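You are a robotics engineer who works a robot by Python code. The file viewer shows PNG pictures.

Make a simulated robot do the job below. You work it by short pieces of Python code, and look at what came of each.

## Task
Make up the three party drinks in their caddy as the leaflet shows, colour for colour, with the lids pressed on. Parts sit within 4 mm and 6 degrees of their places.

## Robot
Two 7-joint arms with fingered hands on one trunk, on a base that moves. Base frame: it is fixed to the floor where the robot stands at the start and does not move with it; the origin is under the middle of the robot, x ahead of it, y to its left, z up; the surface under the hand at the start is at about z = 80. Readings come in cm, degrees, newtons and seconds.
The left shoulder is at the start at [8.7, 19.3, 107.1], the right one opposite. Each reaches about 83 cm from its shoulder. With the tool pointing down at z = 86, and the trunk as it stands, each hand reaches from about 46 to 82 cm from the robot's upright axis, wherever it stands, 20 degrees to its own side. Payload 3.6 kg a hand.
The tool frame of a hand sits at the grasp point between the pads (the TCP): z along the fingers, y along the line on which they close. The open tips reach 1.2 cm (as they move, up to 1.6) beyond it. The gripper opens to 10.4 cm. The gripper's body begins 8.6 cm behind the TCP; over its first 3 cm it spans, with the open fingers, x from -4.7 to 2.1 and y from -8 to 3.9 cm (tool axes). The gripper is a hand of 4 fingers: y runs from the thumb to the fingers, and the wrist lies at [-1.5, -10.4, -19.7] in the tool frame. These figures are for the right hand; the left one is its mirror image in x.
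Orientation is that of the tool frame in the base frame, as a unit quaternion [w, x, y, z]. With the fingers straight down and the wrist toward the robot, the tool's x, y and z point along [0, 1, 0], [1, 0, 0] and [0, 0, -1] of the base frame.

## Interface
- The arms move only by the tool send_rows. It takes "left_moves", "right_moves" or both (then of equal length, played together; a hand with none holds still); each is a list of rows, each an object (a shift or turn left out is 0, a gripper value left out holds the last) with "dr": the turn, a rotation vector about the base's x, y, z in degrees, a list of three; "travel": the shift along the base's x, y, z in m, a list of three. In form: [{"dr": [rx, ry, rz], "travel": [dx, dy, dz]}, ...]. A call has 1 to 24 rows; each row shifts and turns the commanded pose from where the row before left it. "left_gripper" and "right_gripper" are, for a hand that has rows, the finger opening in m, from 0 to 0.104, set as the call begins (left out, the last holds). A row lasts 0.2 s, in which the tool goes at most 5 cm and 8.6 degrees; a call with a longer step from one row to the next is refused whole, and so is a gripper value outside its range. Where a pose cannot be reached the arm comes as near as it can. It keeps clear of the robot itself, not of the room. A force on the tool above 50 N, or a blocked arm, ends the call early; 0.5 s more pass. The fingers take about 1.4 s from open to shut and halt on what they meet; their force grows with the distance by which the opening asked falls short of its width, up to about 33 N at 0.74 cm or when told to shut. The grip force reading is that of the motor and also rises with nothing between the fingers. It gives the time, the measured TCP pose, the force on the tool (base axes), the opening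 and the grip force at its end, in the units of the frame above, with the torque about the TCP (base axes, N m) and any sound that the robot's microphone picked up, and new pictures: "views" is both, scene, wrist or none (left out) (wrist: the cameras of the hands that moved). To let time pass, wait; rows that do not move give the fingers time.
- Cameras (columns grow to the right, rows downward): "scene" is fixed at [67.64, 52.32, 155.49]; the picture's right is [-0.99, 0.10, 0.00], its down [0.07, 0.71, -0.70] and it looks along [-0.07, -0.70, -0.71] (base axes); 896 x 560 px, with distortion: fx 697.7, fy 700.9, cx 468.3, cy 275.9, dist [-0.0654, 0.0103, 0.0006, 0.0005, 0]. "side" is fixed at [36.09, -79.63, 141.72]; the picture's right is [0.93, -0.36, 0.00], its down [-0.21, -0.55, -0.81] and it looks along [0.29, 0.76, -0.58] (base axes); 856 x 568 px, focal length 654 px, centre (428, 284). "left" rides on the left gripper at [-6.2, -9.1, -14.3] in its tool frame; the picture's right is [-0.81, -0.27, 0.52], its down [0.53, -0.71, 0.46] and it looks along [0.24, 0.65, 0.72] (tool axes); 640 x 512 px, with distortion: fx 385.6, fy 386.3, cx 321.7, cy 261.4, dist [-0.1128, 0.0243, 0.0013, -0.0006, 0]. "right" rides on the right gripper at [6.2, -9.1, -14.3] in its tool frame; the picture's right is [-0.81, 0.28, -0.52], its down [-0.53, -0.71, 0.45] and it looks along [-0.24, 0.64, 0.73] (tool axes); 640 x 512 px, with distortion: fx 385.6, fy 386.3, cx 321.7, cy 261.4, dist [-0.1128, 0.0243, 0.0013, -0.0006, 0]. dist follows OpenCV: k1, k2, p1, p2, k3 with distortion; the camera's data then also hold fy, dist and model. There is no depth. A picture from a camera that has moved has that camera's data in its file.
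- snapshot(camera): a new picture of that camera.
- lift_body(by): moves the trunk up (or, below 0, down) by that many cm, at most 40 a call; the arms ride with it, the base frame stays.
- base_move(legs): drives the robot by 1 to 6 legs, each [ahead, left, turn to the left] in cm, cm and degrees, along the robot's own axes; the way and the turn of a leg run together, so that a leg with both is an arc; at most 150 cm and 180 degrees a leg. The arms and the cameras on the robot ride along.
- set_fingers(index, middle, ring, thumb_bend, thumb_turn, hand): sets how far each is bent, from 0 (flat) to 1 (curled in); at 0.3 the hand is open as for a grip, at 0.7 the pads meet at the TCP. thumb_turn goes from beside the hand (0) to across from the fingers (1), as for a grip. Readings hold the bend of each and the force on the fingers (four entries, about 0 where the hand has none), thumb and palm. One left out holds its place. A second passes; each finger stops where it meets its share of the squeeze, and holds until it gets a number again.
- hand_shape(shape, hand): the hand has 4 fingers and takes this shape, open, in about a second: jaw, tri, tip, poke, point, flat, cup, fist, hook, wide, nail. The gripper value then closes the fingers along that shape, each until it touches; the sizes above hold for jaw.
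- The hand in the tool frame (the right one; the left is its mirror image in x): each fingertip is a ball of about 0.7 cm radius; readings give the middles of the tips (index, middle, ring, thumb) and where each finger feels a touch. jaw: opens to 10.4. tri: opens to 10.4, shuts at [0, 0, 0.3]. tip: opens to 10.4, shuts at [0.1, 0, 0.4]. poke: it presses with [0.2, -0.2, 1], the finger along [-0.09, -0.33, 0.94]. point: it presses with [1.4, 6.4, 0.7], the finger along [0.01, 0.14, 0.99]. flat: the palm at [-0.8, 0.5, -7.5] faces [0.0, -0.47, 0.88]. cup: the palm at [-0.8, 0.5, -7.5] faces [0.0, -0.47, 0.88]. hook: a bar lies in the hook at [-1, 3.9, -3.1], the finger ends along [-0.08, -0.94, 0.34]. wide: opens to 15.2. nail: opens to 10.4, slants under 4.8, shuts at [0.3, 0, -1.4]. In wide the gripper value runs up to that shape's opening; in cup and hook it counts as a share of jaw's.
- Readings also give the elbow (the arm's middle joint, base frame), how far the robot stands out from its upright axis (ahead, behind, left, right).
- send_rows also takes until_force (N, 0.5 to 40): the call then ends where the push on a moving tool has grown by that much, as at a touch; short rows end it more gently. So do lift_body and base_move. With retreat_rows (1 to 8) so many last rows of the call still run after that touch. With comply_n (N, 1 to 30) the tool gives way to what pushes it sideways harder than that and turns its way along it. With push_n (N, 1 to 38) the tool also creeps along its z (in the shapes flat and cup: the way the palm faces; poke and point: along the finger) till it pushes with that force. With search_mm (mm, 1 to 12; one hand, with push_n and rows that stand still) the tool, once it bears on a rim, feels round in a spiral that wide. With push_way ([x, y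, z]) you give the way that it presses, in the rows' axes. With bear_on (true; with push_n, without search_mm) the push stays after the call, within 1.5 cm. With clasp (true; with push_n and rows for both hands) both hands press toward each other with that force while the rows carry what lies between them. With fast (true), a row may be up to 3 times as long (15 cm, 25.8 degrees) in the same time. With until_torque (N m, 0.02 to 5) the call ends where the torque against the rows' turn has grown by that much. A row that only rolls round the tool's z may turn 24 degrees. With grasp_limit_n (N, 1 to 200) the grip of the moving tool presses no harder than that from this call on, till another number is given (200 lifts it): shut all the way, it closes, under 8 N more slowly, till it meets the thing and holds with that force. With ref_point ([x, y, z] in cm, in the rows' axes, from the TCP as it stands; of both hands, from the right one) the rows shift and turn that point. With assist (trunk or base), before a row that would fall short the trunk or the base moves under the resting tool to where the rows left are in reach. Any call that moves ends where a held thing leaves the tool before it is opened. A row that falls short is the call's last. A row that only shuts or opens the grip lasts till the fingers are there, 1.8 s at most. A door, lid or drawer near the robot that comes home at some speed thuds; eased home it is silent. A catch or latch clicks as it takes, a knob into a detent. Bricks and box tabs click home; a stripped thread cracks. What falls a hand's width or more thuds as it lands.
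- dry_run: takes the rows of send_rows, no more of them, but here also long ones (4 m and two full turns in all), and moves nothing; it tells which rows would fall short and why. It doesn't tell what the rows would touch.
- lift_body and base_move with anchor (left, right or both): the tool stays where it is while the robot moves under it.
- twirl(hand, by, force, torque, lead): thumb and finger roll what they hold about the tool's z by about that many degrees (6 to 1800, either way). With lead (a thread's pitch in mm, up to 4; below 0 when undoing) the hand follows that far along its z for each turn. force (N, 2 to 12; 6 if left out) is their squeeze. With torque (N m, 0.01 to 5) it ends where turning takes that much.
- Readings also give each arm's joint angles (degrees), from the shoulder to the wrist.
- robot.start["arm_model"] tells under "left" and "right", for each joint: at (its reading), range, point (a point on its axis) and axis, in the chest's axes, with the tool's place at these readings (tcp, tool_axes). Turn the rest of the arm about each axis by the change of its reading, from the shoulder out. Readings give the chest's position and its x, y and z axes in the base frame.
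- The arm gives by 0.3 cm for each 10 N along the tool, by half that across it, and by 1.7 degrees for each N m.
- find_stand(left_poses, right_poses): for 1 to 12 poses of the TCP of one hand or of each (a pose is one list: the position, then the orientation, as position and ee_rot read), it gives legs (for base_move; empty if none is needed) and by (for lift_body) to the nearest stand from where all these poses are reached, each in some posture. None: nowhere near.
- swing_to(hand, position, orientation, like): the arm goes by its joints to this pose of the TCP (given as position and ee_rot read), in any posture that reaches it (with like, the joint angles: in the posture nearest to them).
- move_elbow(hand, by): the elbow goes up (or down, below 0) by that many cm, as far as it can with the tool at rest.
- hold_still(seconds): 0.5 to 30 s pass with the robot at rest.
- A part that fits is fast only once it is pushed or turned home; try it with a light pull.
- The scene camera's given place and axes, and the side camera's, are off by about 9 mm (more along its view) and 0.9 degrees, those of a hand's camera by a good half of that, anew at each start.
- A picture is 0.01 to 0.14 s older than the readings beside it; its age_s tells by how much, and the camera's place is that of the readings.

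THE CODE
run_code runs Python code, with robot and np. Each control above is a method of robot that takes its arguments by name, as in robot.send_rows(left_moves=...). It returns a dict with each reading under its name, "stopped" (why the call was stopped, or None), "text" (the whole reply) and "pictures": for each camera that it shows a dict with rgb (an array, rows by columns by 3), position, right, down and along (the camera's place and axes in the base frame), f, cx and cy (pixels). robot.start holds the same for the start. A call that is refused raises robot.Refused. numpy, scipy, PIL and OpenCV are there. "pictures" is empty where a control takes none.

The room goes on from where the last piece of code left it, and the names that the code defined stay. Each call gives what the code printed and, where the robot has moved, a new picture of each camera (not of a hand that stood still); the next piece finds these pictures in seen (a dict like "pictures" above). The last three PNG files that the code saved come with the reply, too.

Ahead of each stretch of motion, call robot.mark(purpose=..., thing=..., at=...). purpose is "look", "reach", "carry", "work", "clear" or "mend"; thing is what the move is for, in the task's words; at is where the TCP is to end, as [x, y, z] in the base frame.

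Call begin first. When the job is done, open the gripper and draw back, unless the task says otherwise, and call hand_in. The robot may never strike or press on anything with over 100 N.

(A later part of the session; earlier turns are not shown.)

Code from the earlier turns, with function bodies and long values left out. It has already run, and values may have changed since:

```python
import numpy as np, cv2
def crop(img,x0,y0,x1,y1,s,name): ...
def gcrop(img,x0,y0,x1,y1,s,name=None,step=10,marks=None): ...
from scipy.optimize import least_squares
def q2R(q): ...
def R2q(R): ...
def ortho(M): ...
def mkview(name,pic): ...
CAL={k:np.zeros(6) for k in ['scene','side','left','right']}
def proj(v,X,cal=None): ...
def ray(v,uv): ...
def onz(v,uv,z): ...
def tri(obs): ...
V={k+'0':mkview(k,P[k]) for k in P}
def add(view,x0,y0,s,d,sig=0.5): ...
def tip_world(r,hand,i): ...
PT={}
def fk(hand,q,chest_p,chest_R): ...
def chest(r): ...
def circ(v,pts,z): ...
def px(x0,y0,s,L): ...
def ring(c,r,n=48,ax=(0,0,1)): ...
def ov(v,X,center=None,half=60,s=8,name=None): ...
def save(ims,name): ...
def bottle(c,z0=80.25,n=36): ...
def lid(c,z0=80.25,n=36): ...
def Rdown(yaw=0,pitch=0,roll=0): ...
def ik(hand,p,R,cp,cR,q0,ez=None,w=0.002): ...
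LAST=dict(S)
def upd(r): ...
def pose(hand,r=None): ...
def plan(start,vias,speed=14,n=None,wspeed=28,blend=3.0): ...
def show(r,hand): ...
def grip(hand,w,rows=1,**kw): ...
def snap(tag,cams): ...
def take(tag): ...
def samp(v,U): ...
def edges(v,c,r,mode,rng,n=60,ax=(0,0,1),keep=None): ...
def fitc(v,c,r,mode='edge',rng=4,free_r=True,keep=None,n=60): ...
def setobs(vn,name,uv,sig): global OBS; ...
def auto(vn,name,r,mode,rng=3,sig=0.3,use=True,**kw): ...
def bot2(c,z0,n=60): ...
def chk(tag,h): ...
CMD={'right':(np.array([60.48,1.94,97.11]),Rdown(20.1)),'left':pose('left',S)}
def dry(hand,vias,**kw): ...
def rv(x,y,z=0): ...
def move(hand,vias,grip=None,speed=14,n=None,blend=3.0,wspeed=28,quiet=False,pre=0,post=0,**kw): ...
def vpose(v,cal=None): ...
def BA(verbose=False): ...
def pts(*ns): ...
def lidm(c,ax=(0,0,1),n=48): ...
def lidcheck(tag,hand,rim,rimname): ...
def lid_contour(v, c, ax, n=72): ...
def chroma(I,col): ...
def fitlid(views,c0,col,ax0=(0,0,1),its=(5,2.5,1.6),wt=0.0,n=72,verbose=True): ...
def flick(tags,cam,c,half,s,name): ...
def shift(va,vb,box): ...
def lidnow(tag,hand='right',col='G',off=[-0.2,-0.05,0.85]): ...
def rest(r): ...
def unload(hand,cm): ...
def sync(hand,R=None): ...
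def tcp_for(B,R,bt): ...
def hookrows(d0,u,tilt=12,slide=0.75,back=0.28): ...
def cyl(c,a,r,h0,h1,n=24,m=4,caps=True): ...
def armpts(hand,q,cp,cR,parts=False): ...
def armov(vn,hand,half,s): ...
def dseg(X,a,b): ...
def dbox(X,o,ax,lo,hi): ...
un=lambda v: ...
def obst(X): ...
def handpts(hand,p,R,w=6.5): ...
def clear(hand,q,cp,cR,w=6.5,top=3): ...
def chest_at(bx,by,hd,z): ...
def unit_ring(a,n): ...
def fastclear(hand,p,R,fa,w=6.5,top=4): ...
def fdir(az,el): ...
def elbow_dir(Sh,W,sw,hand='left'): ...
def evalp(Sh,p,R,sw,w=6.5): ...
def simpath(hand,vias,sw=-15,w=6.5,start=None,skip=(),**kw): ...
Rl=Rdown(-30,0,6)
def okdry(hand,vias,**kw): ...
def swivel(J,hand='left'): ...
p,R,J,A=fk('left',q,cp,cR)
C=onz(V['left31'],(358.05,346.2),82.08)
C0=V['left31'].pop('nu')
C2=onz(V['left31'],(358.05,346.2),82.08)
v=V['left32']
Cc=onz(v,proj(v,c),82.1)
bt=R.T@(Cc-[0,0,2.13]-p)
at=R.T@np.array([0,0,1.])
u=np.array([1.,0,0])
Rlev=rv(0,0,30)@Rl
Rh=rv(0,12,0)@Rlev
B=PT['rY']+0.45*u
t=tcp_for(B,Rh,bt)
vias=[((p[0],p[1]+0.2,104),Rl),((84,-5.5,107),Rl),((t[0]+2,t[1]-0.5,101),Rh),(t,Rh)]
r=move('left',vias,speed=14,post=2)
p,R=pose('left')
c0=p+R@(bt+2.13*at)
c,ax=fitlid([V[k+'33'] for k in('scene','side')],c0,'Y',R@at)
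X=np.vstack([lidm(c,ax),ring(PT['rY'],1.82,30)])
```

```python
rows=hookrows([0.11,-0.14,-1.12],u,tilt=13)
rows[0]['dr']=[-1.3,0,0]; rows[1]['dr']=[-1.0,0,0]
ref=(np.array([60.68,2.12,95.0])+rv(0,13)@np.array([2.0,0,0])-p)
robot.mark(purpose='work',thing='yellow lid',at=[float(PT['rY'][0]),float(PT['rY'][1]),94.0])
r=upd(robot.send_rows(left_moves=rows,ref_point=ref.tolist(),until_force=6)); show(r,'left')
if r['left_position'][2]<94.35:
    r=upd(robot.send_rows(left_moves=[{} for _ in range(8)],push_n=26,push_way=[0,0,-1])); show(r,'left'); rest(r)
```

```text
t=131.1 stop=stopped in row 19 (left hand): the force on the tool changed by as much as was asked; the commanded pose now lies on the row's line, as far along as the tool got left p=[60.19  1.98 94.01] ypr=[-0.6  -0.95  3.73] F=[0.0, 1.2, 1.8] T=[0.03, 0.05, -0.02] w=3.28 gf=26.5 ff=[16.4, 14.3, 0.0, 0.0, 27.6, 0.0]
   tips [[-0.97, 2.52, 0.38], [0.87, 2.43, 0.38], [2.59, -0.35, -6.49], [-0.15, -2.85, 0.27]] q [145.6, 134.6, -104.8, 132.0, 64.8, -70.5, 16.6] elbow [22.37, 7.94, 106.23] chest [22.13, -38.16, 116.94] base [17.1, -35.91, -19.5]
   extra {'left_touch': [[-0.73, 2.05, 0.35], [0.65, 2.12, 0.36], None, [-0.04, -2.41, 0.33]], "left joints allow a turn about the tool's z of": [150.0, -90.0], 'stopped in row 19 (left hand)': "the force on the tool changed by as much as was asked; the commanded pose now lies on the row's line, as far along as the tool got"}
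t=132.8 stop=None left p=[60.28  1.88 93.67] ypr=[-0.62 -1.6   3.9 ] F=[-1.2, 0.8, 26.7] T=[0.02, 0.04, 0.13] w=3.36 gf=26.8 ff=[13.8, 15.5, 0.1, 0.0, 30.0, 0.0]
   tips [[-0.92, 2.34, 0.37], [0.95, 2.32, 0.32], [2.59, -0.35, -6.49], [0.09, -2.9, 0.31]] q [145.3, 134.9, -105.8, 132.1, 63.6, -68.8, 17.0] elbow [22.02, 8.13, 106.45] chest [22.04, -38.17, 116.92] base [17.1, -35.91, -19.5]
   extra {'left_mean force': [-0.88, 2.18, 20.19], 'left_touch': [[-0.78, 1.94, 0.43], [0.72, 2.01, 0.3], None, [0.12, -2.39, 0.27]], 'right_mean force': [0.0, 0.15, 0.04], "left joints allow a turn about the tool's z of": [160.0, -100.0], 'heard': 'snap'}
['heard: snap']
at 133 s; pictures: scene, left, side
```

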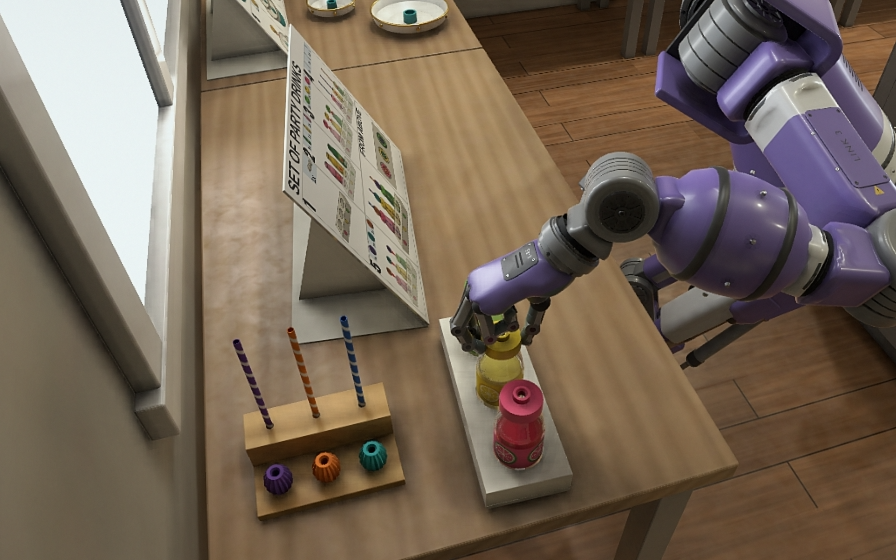

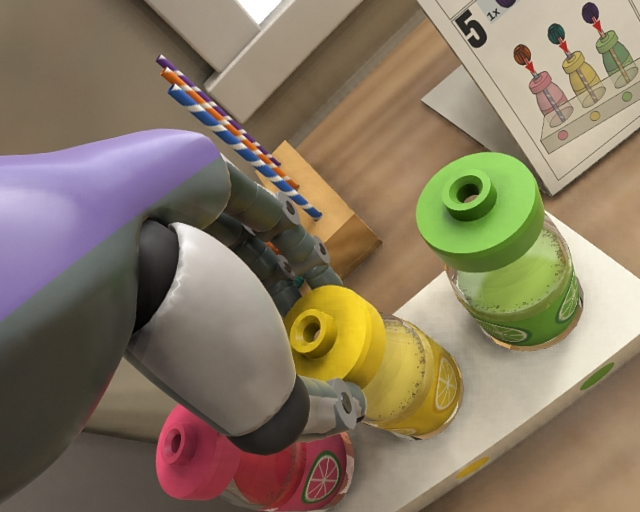

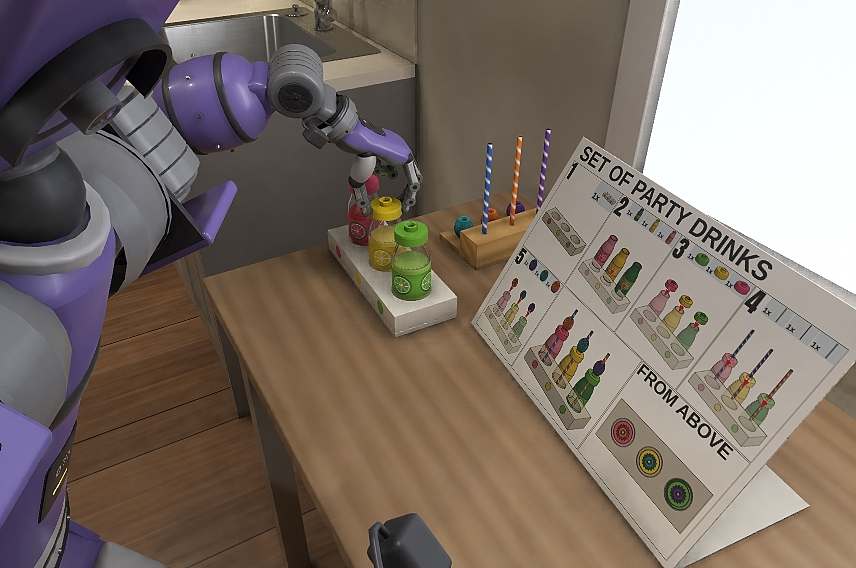

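```python
take('34')
robot.mark(purpose='clear',thing='yellow lid',at=[60.3,2,101])
r=unload('left',1.5)
r=grip('left',6.4)
sync('left'); p,R=CMD['left']
vias=[((p[0],p[1],101),R),((70,4,106),Rdown(-10))]
assert okdry('left',vias)
robot.mark(purpose='reach',thing='purple straw',at=[87.9,4.9,99.0])
r=move('left',vias,speed=13)
r=upd(robot.base_move(legs=[[-15.5,28.6,0]],anchor='left')); show(r,'left'); rest(r)
cp,cR=chest(r); print('shoulder',cp+cR@np.array([2,19.26,0]),r['right_position'])
```

```text
t=133.8 stop=None left p=[60.1   2.01 94.03] ypr=[-0.45 -1.28  3.9 ] F=[-0.7, 0.1, -2.9] T=[-0.01, -0.03, 0.0] w=3.24 gf=26.6 ff=[13.3, 12.7, 0.0, 0.0, 26.2, 0.0]
   tips [[-0.92, 2.34, 0.37], [1.08, 2.44, 0.31], [2.59, -0.35, -6.49], [0.1, -2.73, 0.24]] q [144.5, 134.8, -104.5, 132.3, 64.6, -69.4, 17.0] elbow [21.49, 8.33, 106.33] chest [22.22, -37.99, 116.91] base [17.1, -35.91, -19.5]
   extra {'left_touch': [[-0.78, 2.01, 0.36], [0.79, 2.01, 0.34], None, [0.1, -2.33, 0.28]], "left joints allow a turn about the tool's z of": [150.0, -90.0]}
t=135.2 stop=None left p=[60.16  1.99 94.04] ypr=[-0.45 -1.2   3.98] F=[0.6, 0.8, 0.1] T=[-0.01, 0.03, 0.03] w=6.51 gf=0.0 ff=[0.0, 0.1, 0.0, 0.0, 0.0, 0.1]
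   tips [[-0.9, 3.89, 0.42], [0.85, 3.86, 0.35], [2.5, -0.64, -5.63], [-0.03, -4.08, 0.31]] q [144.4, 134.6, -104.3, 132.3, 64.7, -69.5, 17.1] elbow [21.85, 8.15, 106.54] chest [22.21, -38.0, 116.92] base [17.1, -35.91, -19.5]
   extra {'left_mean force': [0.02, -0.17, -0.97], 'right_mean force': [0.05, 0.02, 0.24], "left joints allow a turn about the tool's z of": [150.0, -90.0]}
t=137.4 stop=None left p=[ 70.12   3.88 106.11] ypr=[-10.3    0.31  -0.19] F=[-0.3, -0.3, -0.9] T=[0.02, 0.01, 0.02] w=6.47 gf=0.0 ff=[0.0, 0.0, 0.0, 0.0, 0.0, 0.0]
   tips [[-0.9, 3.89, 0.42], [0.85, 3.86, 0.35], [2.47, -0.77, -5.47], [0.02, -4.02, 0.31]] q [145.3, 108.7, -89.5, 103.2, 85.6, -80.2, 3.0] elbow [34.47, 10.23, 112.81] chest [22.14, -38.09, 116.97] base [17.1, -35.91, -19.5]
   extra {"left joints allow a turn about the tool's z of": [90.0, -80.0]}
   cmd [ 70.   4. 106.]
t=144.5 stop=None left p=[ 69.99   4.33 106.04] ypr=[-9.82 -0.01 -0.16] F=[-0.1, -1.2, 0.5] T=[-0.03, 0.0, -0.03] w=6.47 gf=0.1 ff=[0.0, 0.0, 0.0, 0.0, 0.0, 0.1]
   tips [[-0.9, 3.89, 0.42], [0.85, 3.86, 0.35], [2.47, -0.77, -5.47], [0.02, -4.02, 0.31]] q [139.9, 67.2, -96.2, 117.1, 71.5, -79.2, 60.7] elbow [47.72, 33.64, 120.98] chest [17.23, -5.83, 116.89] base [12.28, -3.69, -19.5]
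[]
shoulder [ 25.25  11.77 115.93] [40.97, -44.65, 102.38]
at 144 s; pictures: scene, right, left, side
```

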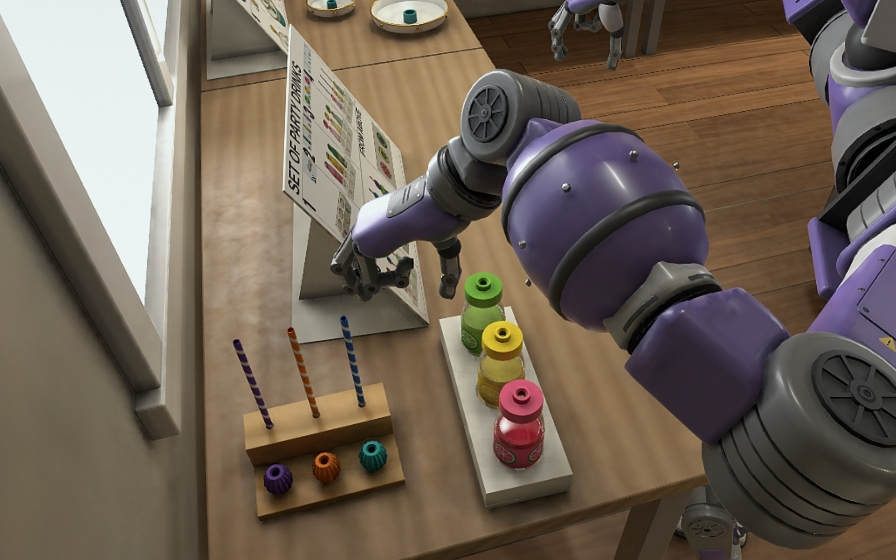

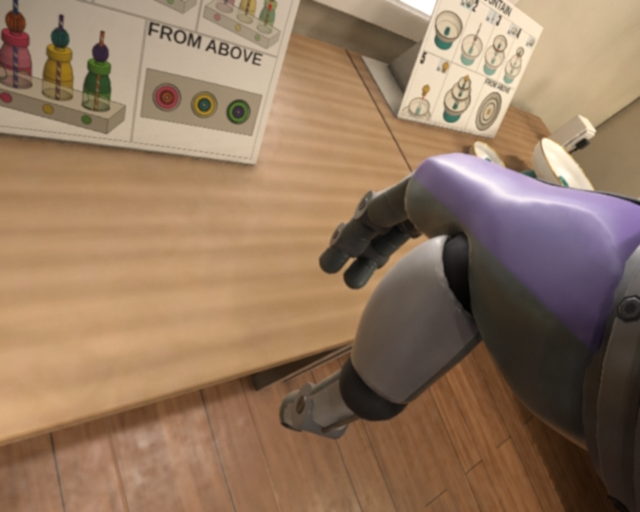

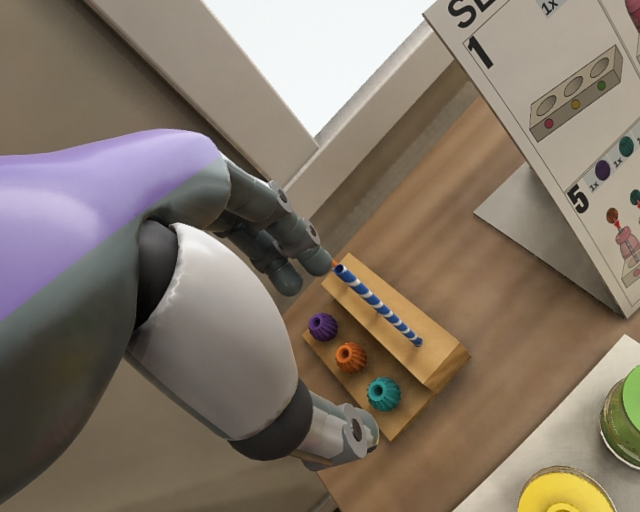

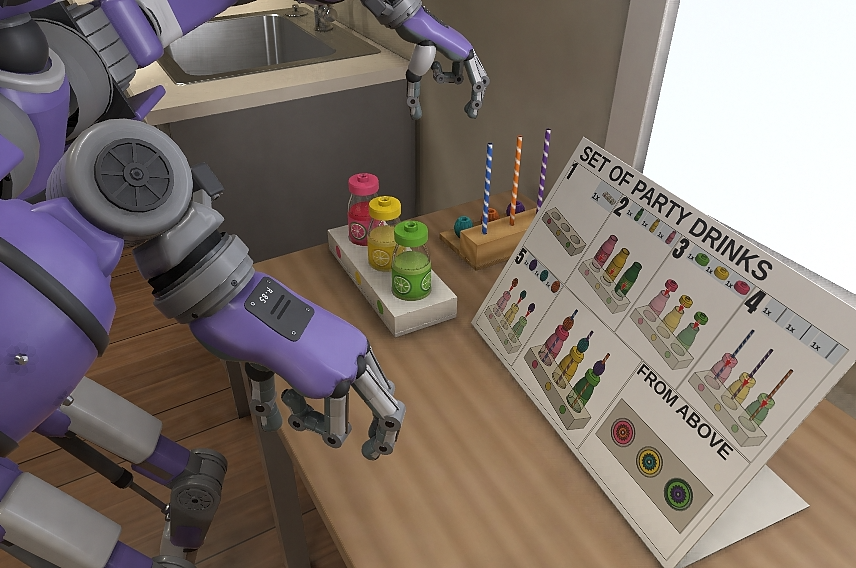

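```python
take('35'); sync('left'); sync('right')
ims=[]
for k,n in(('P','rP'),('Y','rY'),('G','rG')):
    c0=PT[n]*[1,1,0]+[0,0,94.68]
    c,ax=fitlid([V['scene35'],V['side35']],c0,k,wt=100); PT['L'+k]=c
    o=[fitc(V[vn],c,0.6,'up',1.5,n=30) for vn in('scene35','side35')]; print(k,[x[:2] for x in o],tri([(V[vn],x[2]) for vn,x in zip(('scene35','side35'),o)]))
    ims.append(np.vstack([ov(V[vn],np.vstack([ring(c,0.6,12),ring(c,0.9,16)]),half=14,s=14) for vn in('scene35','side35')]))
save(ims,'a.png')
save([ov(V['left33'],lidm(PT['LG']),half=70,s=5),ov(V['left34'],lidm(PT['LG']),half=70,s=5)],'b.png')
r=upd(robot.hand_shape(shape='tip',hand='left')); show(r,'left')
s=PT['sPt']; vias=[((s[0]-1,s[1],106),Rdown(-10)),((s[0],s[1],102.8),Rdown(-10))]
for o in simpath('left',vias+[((s[0],s[1],99),Rdown(-10))],sw=10,w=3,skip=('sP',))[-5:]: print(o)
assert okdry('left',vias+[((s[0],s[1],99),Rdown(-10))])
r=move('left',vias,grip=2.8,speed=12,post=1)
```

```text
collar [59.26 10.29 94.73] bottom [59.27 10.35 92.6 ] tilt deg [-0.01 -1.61] n 136 med 0.22
P [(array([59.25, 10.17, 94.73]), np.float64(0.5551339106093026)), (array([59.33, 10.13, 94.73]), np.float64(0.312053736010775))] [59.3  10.15 94.72]
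collar [60.1   1.95 94.71] bottom [60.11  2.01 92.58] tilt deg [-0.05 -1.58] n 136 med 0.23
Y [(array([60.13,  1.84, 94.71]), np.float64(0.5736423133343558)), (array([60.2 ,  2.15, 94.71]), np.float64(0.6560389704250572))] [60.14  1.94 94.83]
collar [61.37 -6.12 94.72] bottom [61.38 -6.12 92.59] tilt deg [-0.06 -0.04] n 139 med 0.25
G [(array([61.39, -6.21, 94.72]), np.float64(0.5821570586904627)), (array([61.42, -6.09, 94.72]), np.float64(0.5454353091012519))] [61.4  -6.16 94.77]
t=145.4 stop=None left p=[ 70.09   4.49 106.06] ypr=[-9.82 -0.01 -0.16] F=[-0.9, 0.1, -0.3] T=[0.05, -0.01, -0.02] w=9.06 gf=0.0 ff=[0.0, 0.0, 0.0, 0.1, 0.0, 0.0]
   tips [[0.01, 5.93, 0.26], [0.96, -0.4, -4.55], [2.47, -0.77, -5.47], [-0.05, -5.93, 0.15]] q [139.9, 67.3, -96.2, 117.2, 71.5, -79.2, 60.7] elbow [47.72, 33.64, 120.98] chest [17.22, -5.78, 116.89] base [12.27, -3.69, -19.5]
([85.9, 4.9, 105.9], np.float64(51.7), [(4.1, 'hand', 'sO'), (7.2, 'hand', 'win'), (7.3, 'hand', 'sB')])
([87.4, 4.9, 104.4], np.float64(52.9), [(3.4, 'hand', 'sO'), (5.7, 'hand', 'win'), (7.7, 'hand', 'wall')])
([87.9, 4.9, 101.9], np.float64(53.0), [(2.3, 'hand', 'sO'), (5.2, 'hand', 'win'), (7.2, 'hand', 'wall')])
([87.9, 4.9, 99.8], np.float64(52.9), [(2.1, 'hand', 'sO'), (5.2, 'hand', 'win'), (7.2, 'hand', 'wall')])
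([87.9, 4.9, 99.0], np.float64(52.8), [(2.1, 'hand', 'sO'), (5.2, 'hand', 'win'), (7.2, 'hand', 'sB')])
t=148.5 stop=None left p=[ 87.98   4.96 102.72] ypr=[-9.82  0.15 -0.18] F=[-0.5, 1.2, 0.0] T=[0.04, -0.02, 0.0] w=2.65 gf=0.0 ff=[0.1, 0.0, 0.0, 0.0, 0.0, 0.0]
   tips [[0.05, 2.08, 0.46], [0.86, -0.4, -4.72], [2.47, -0.77, -5.47], [0.0, -2.13, 0.28]] q [127.8, 47.5, -93.9, 67.3, 75.6, -63.2, 33.1] elbow [53.77, 23.99, 119.59] chest [17.25, -5.62, 117.27] base [12.27, -3.69, -19.5]
   extra {"left joints allow a turn about the tool's z of": [50.0, -80.0]}
   cmd [ 87.91   4.94 102.8 ]
at 148 s; pictures: scene, left, side, a.png, b.png
```

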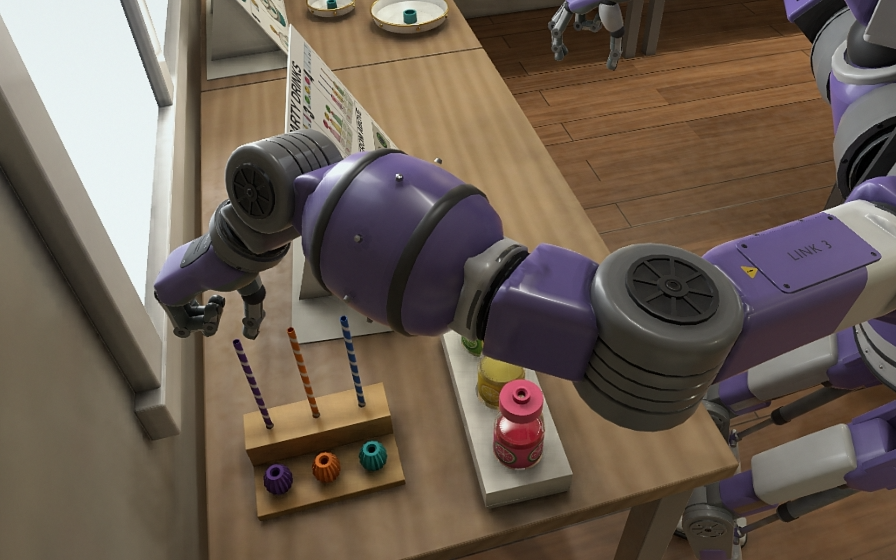

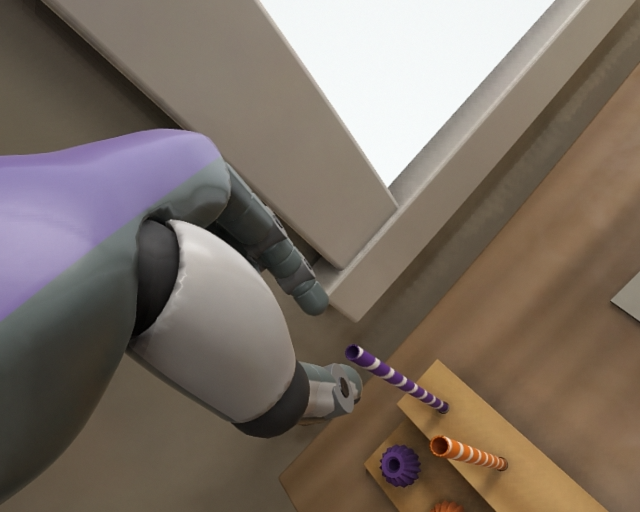

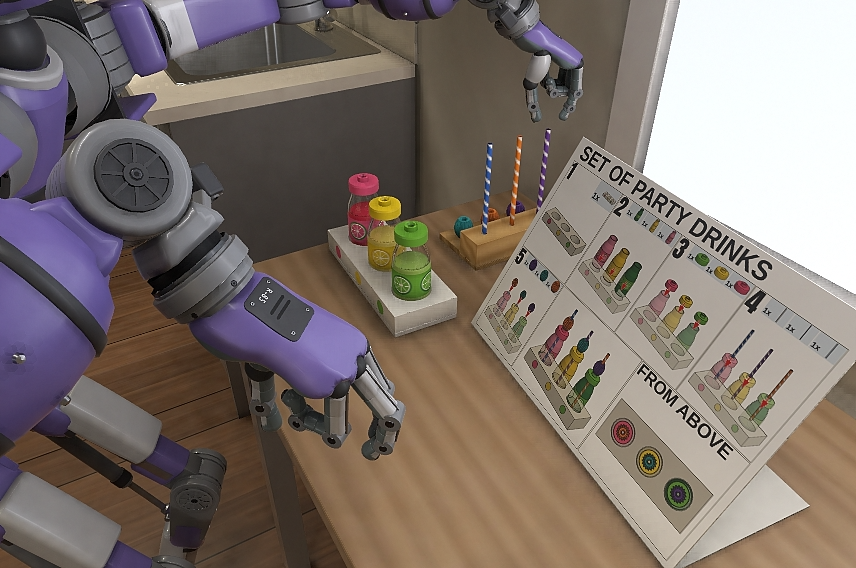

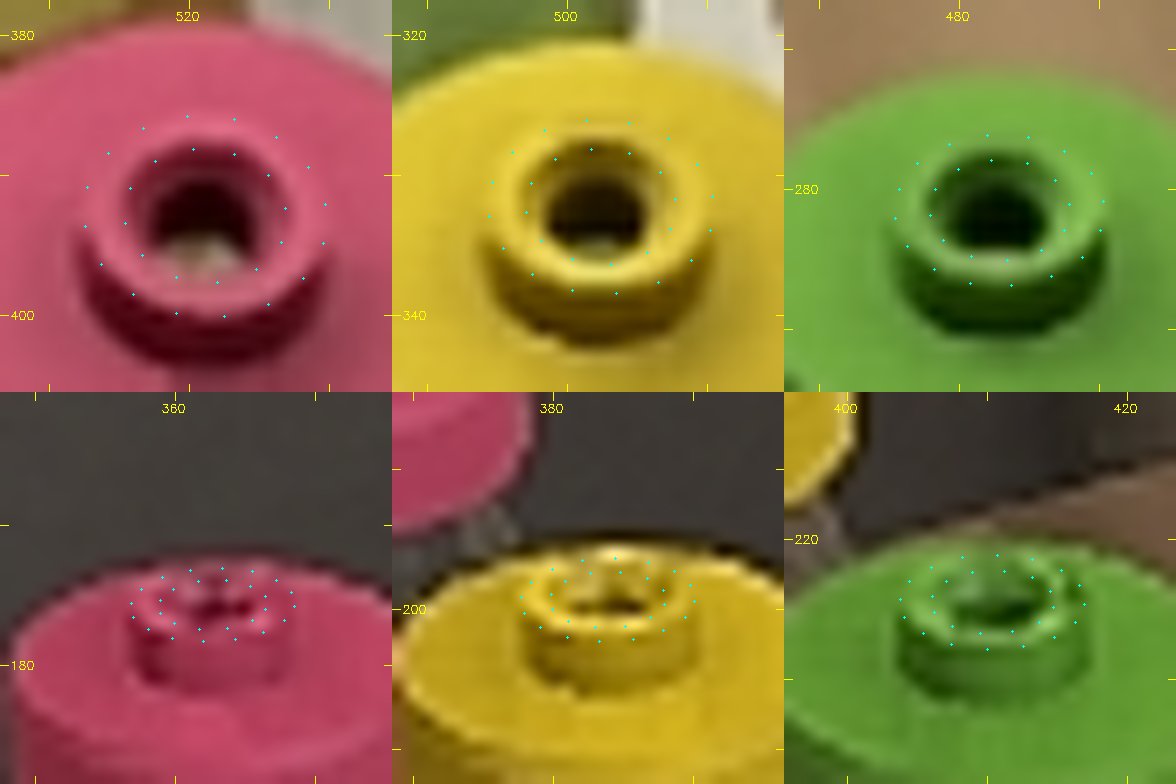

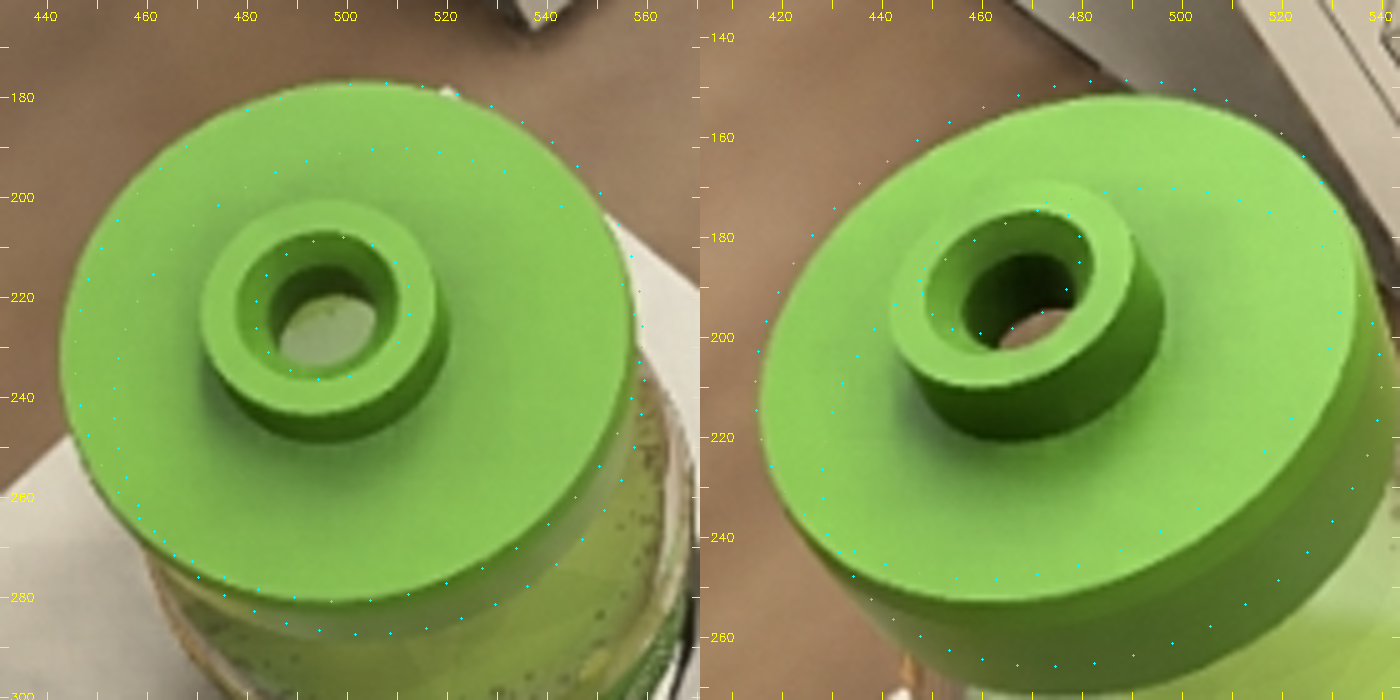

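```python
take('36'); v=V['left36']
gcrop(v['rgb'],335,335,525,512,6,'a.png',marks=proj(v,np.vstack([ring(PT[k],0.36,12) for k in('sPt','sOt','sPb','sOb')]+[ring(PT['bP'],0.55,12),[PT['rk10'],PT['rk11']]])));
tips=[tip_world(LAST,'left',i) for i in range(4)]
save([ov(V['side36'],tips+[PT['sPt']],center=(550,105),half=36,s=9),ov(V['scene36'],tips+[PT['sPt']],center=(220,315),half=54,s=6)],'b.png')
```

```text
at 148 s; pictures: a.png, b.png
```

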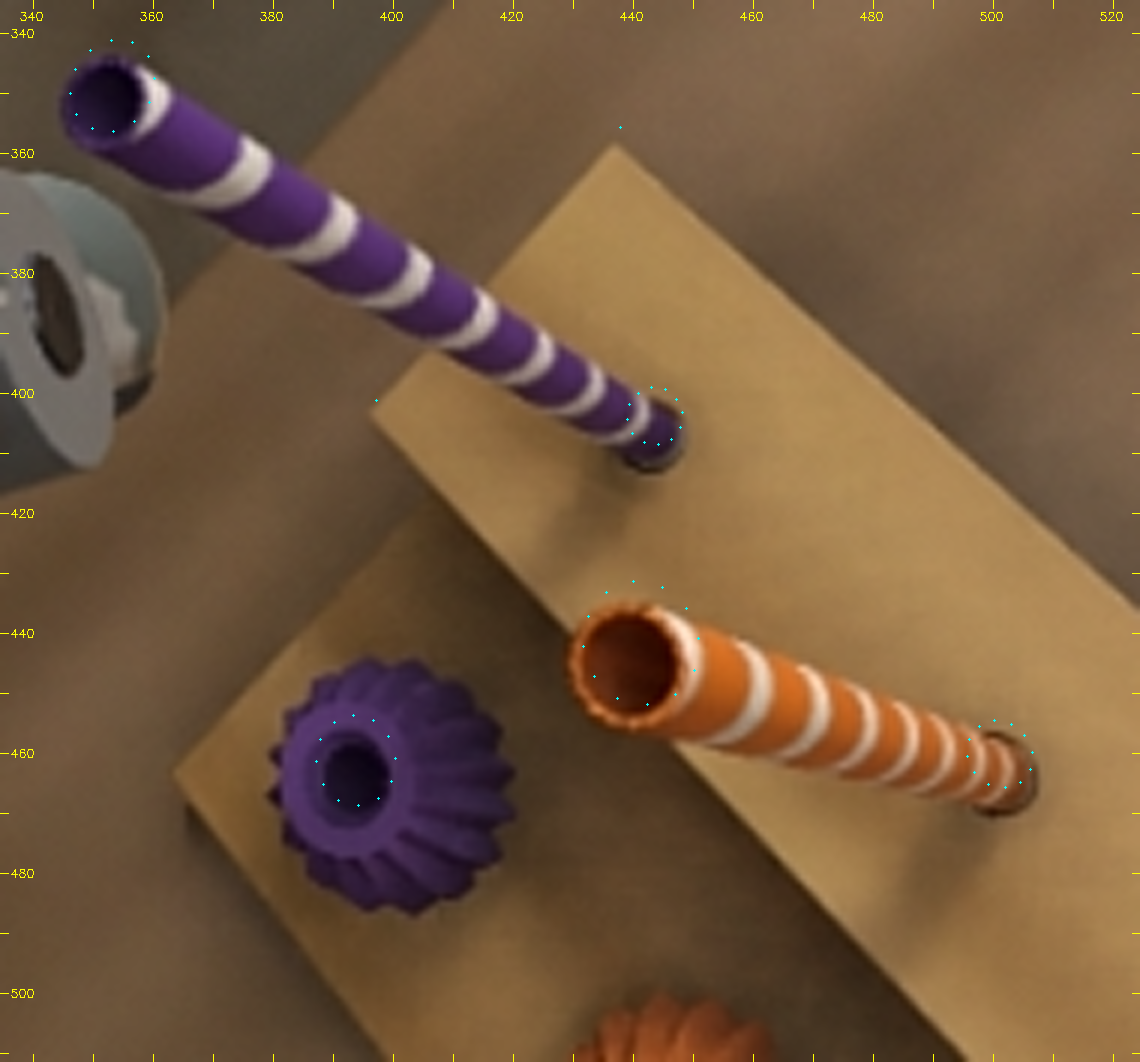

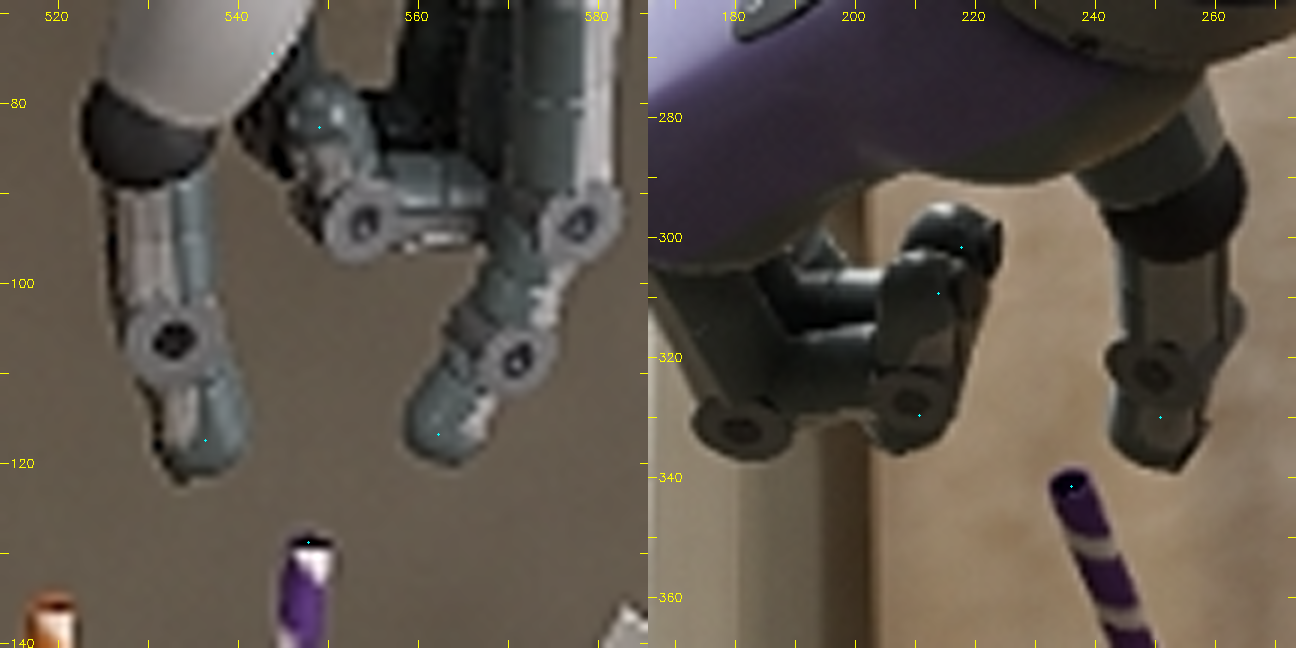

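```python
p=CMD['left'][0]
r=move('left',[((p[0]-0.03,p[1]+0.02,99.2),Rdown(-10))],speed=4,post=1)
r=grip('left',0,rows=3,grasp_limit_n=7)
```

```text
t=150.1 stop=None left p=[87.88  5.02 99.15] ypr=[-9.82 -0.01 -0.16] F=[0.3, 0.0, 0.0] T=[0.03, 0.02, -0.02] w=2.65 gf=0.1 ff=[0.0, 0.0, 0.1, 0.0, 0.1, 0.0]
   tips [[0.05, 2.08, 0.46], [0.86, -0.4, -4.72], [2.47, -0.77, -5.47], [0.0, -2.13, 0.28]] q [127.1, 48.2, -98.1, 69.1, 75.3, -58.6, 35.9] elbow [54.01, 24.51, 118.75] chest [17.35, -5.73, 116.69] base [12.27, -3.69, -19.5]
   extra {"left joints allow a turn about the tool's z of": [50.0, -80.0]}
   cmd [87.88  4.96 99.2 ]
t=152.0 stop=None left p=[87.87  5.01 99.16] ypr=[-9.82 -0.01 -0.16] F=[-0.4, -0.5, -0.6] T=[0.04, -0.02, 0.0] w=0.0 gf=7.7 ff=[8.0, 0.0, 0.0, 0.0, 7.9, 0.0]
   tips [[-0.19, 0.46, 0.36], [0.88, -0.45, -5.39], [2.5, -0.74, -6.21], [-0.01, -1.4, 0.3]] q [127.1, 48.2, -98.1, 69.2, 75.3, -58.6, 35.9] elbow [54.01, 24.51, 118.75] chest [17.35, -5.73, 116.69] base [12.27, -3.69, -19.5]
   extra {'left_mean force': [-0.09, 0.1, 0.27], 'left_touch': [[-0.15, -0.15, 0.39], None, None, [0.0, -0.8, 0.24]], 'right_mean force': [0.11, -0.03, -0.01], "left joints allow a turn about the tool's z of": [50.0, -80.0]}
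at 152 s; pictures: scene, left, side
```

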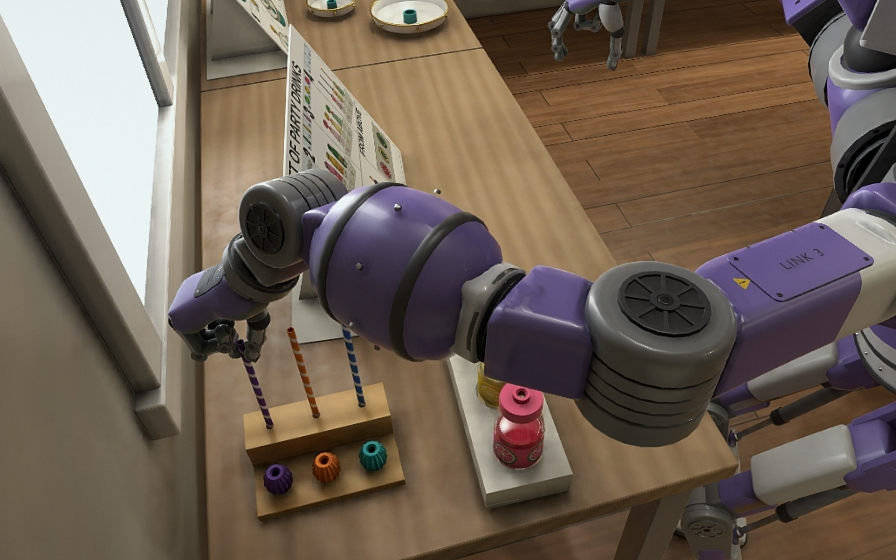

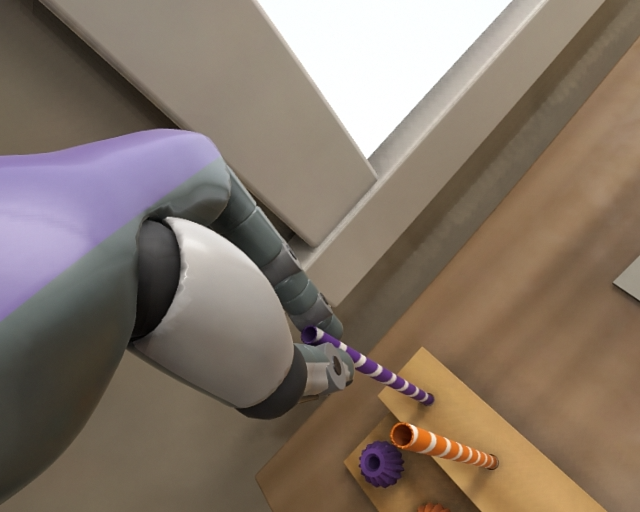

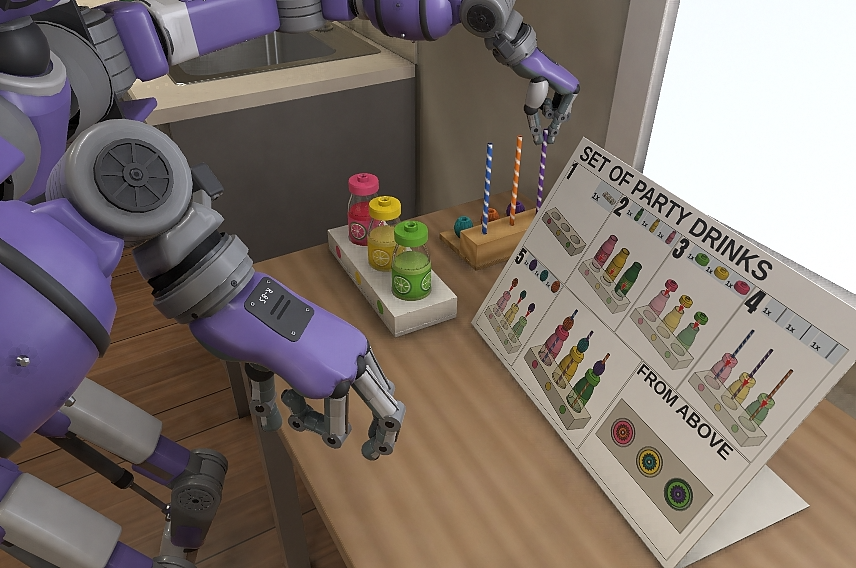

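```python
take('37'); p=CMD['left'][0]; R=Rdown(-10); d=R@np.array([0,0.33,0]); L=PT['LY']
robot.mark(purpose='carry',thing='purple straw',at=[float(L[0])+0.45,float(L[1]),99.7])
v1=[(p+d+[0,0,0.8],R),(p+d+[0,0,7],R)]
v2=[((86.5,-0.5,112),R),((76,-1,116),R),((L[0]+0.45,L[1],115.7),R)]
assert okdry('left',v1+v2)
r=move('left',v1,speed=5,blend=0.4)
snap('38',['scene','side','left'])
p,R_=pose('left'); X=np.array([p+R_@np.array([-0.08,-0.47,z]) for z in np.arange(-1,20.1,1)])
save([ov(V['scene38'],X,half=90,s=4),ov(V['side38'],X,half=72,s=5),ov(V['left38'],X,half=72,s=5)],'a.png')
```

```text
t=154.4 stop=None left p=[ 88.28   4.91 106.11] ypr=[-9.98 -0.01 -0.16] F=[0.4, 0.5, 0.6] T=[-0.02, 0.03, -0.03] w=0.0 gf=7.1 ff=[8.1, 0.0, 0.0, 0.1, 8.1, 0.0]
   tips [[-0.19, 0.46, 0.36], [0.91, -0.21, -5.82], [2.58, -0.52, -6.58], [-0.01, -1.4, 0.3]] q [132.6, 45.5, -95.6, 63.9, 79.0, -65.6, 30.6] elbow [53.74, 23.33, 121.65] chest [17.32, -5.65, 116.99] base [12.27, -3.69, -19.5]
   extra {'left_touch': [[-0.07, -0.1, 0.4], None, None, [0.07, -0.81, 0.26]], "left joints allow a turn about the tool's z of": [50.0, -70.0]}
   cmd [ 88.2   4.9 106.2]
at 154 s; pictures: scene, left, side
```

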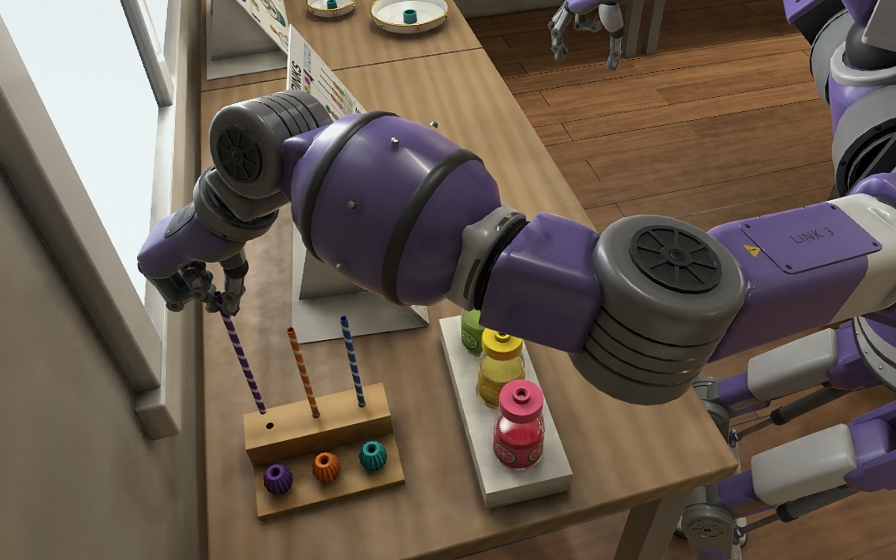

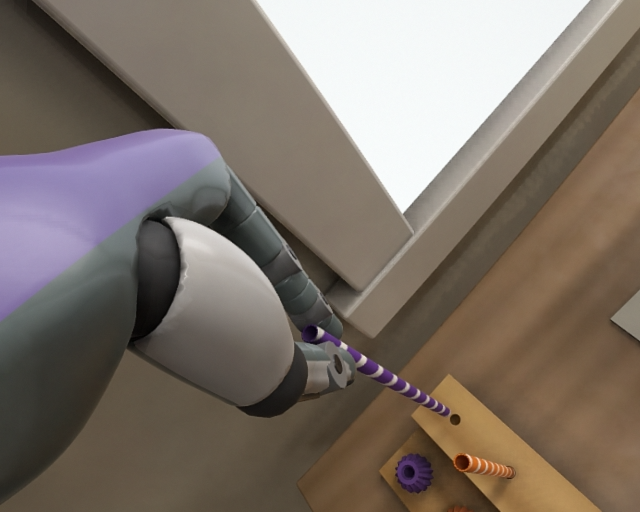

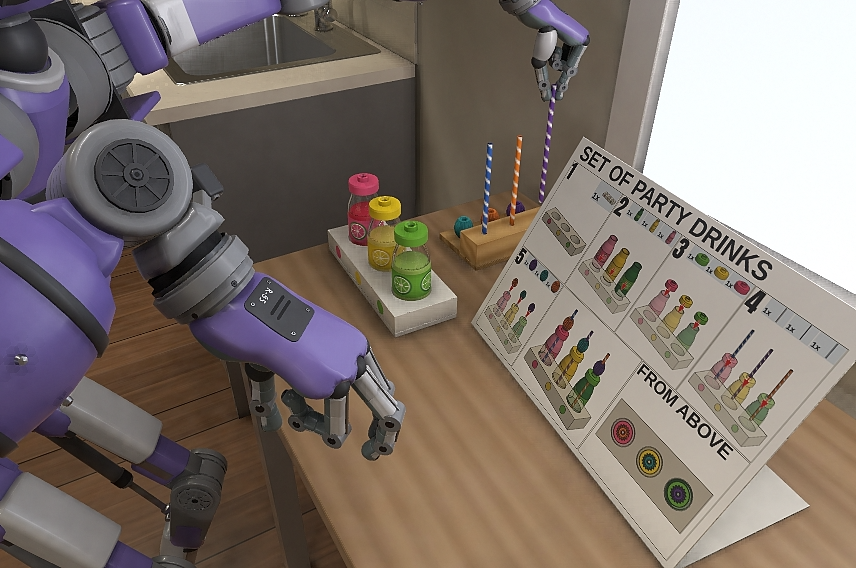

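```python
def fitstraw(views,top,bot,rad=0.36,f0=0.15,f1=0.97,its=(7,3,1.5),n=50,verbose=True):
    top=np.array(top,float);bot=np.array(bot,float); x=np.r_[top[:2],bot[:2]]; fr=np.linspace(f0,f1,n)[:,None]
    line=lambda y:np.r_[y[:2],top[2]]*(1-fr)+np.r_[y[2:],bot[2]]*fr
    for g in its:
        D=[]
        for v in views:
            X=line(x); U=proj(v,X); T=U[-1]-U[0]; T/=np.linalg.norm(T); N=np.array([T[1],-T[0]])
            Rv,pv=vpose(v); side=np.cross(X-pv,X[-1]-X[0]); side/=np.linalg.norm(side,axis=1)[:,None]
            hw=np.abs((proj(v,X+rad*side)-U)@N)[:,None,None]
            t=np.arange(-g,g+.01,0.1); Gd=U[:,None]+t[None,:,None]*N
            e=lambda s:np.linalg.norm(samp(v,Gd+(s*hw+.6)*N)-samp(v,Gd+(s*hw-.6)*N),axis=-1)
            a,b=e(1),e(-1); sco=np.sqrt(a*b); k=sco.argmax(1); Hh,W=v['rgb'].shape[:2]
            ok=(k>0)&(k<len(t)-1)&(sco.max(1)>9)&(U[:,1]>3)&(U[:,1]<Hh-4)&(U[:,0]>3)&(U[:,0]<W-4)
            D.append((v,np.where(ok)[0],Gd[np.arange(n),k],N))
        x0=x.copy()
        s=least_squares(lambda y:np.concatenate([((proj(v,line(y))-E)@N)[i] for v,i,E,N in D]+[0.05*(y-x0)]),x,loss='cauchy',f_scale=0.4); x=s.x
    tp,bt_=np.r_[x[:2],top[2]],np.r_[x[2:],bot[2]]
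    if verbose: print('top',tp,'bot',bt_,'tilt',np.degrees((tp-bt_)[:2]/(tp-bt_)[2]),'n',[len(d[1]) for d in D],'med',round(np.median(abs(s.fun)),2))
    return tp,bt_
def strawpts(tp,b): return np.vstack([ring(b,0.36,12,tp-b),ring(tp,0.36,12,tp-b),np.linspace(tp,b,12)])
p,R_=pose('left'); tp0=p+R_@np.array([-0.08,-0.47,-1.3]); b0=p+R_@np.array([-0.08,-0.3,18.2])
tp,b=fitstraw([V[k+'38'] for k in('scene','side','left')],tp0,b0); fitstraw([V[k+'38'] for k in('scene','left')],tp,b); fitstraw([V[k+'38'] for k in('scene','side')],tp,b)
X=strawpts(tp,b)
save([ov(V['scene38'],X,center=b,half=24,s=10),ov(V['side38'],X,center=b,half=24,s=10),ov(V['left38'],X,center=b,half=24,s=10)],'s1.png')
print(R_.T@(tp-p),R_.T@(b-p))
```

```text
top [ 87.96   4.92 107.41] bot [88.05  4.97 87.91] tilt [-0.25 -0.12] n [50, 50, 48] med 0.3
top [ 87.95   4.93 107.41] bot [88.03  5.   87.91] tilt [-0.23 -0.19] n [50, 48] med 0.21
top [ 87.97   4.91 107.41] bot [88.09  4.81 87.91] tilt [-0.34  0.29] n [50, 49] med 0.19
[-0.04 -0.31 -1.3 ] [ 0.07 -0.24 18.2 ]
at 154 s; pictures: s1.png
```

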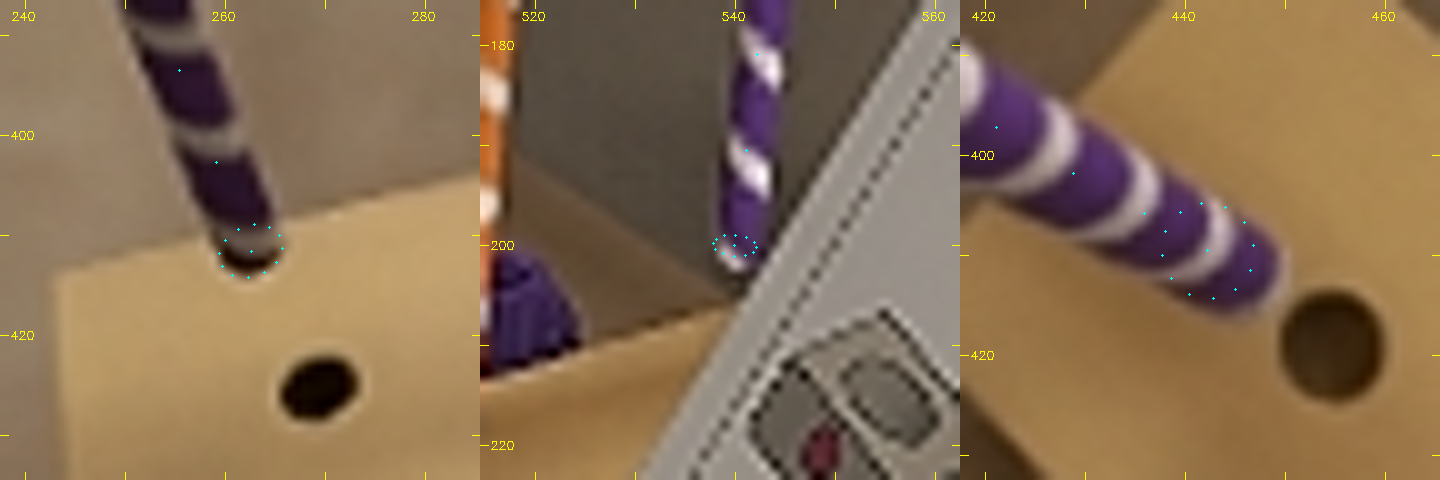

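```python
PT['LP']=np.array([59.25,10.23,94.72]);PT['LY']=np.array([60.12,1.89,94.72]);PT['LG']=np.array([61.39,-6.17,94.72])
R=Rdown(-10); ft=np.array([0.03,-0.25,18.45]); L=PT['LY']; t=L+[0,0,1.0]-R@ft
v2=[((86.5,-0.5,112),R),((76,-1,116),R),(t+[1.5,0,1.7],R),(t,R)]
assert okdry('left',v2)
r=move('left',v2,speed=11,blend=2.5,post=2)
def strawnow(tag,ft,L,tt=(-0.04,-0.31,-1.3)):
    snap(tag,['scene','side','left']); p,R_=pose('left'); vs=[V[k+tag] for k in('scene','side','left')]
    tp,b=fitstraw(vs,p+R_@np.array(tt),p+R_@ft,f1=0.95); fitstraw(vs[:2],tp,b,f1=0.95)
    X=np.vstack([strawpts(tp,b),ring(L,0.6,20),ring(L,0.9,20)])
    save([ov(vs[0],X,center=b,half=24,s=11),ov(vs[1],X,center=b,half=24,s=11),ov(vs[2],X,center=b,half=24,s=11)],'s'+tag+'.png')
    print('foot-hole',b-L,'foot in tool',R_.T@(b-p)); return tp,b
tp,b=strawnow('39',ft,L)
```

```text
t=158.7 stop=None left p=[ 60.32   2.   114.11] ypr=[-9.82 -0.01 -0.16] F=[0.5, -0.5, -0.2] T=[0.01, 0.02, 0.01] w=0.0 gf=7.0 ff=[7.5, 0.0, 0.0, 0.1, 7.5, 0.0]
   tips [[-0.19, 0.46, 0.36], [0.91, -0.21, -5.82], [2.58, -0.52, -6.58], [-0.04, -1.34, 0.26]] q [153.5, 63.9, -89.4, 128.2, 86.1, -94.6, 71.9] elbow [47.13, 32.73, 124.95] chest [17.35, -5.62, 116.76] base [12.27, -3.69, -19.5]
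   extra {'left_mean force': [-0.2, -0.26, -0.22], 'left_touch': [[-0.22, 0.01, 0.42], None, None, [-0.07, -0.84, 0.21]], 'right_mean force': [-0.07, 0.11, 0.13], "left joints allow a turn about the tool's z of": [210.0, -100.0]}
   cmd [ 60.36   1.82 114.17]
top [ 60.08   2.12 115.41] bot [59.96  2.03 95.66] tilt [0.36 0.26] n [50, 50, 48] med 0.31
top [ 59.98   1.59 115.41] bot [59.81  1.15 95.66] tilt [0.49 1.29] n [50, 49] med 0.18
foot-hole [-0.16  0.14  0.94] foot in tool [ 0.02 -0.36 18.45]
at 159 s; pictures: scene, left, side, s39.png
```

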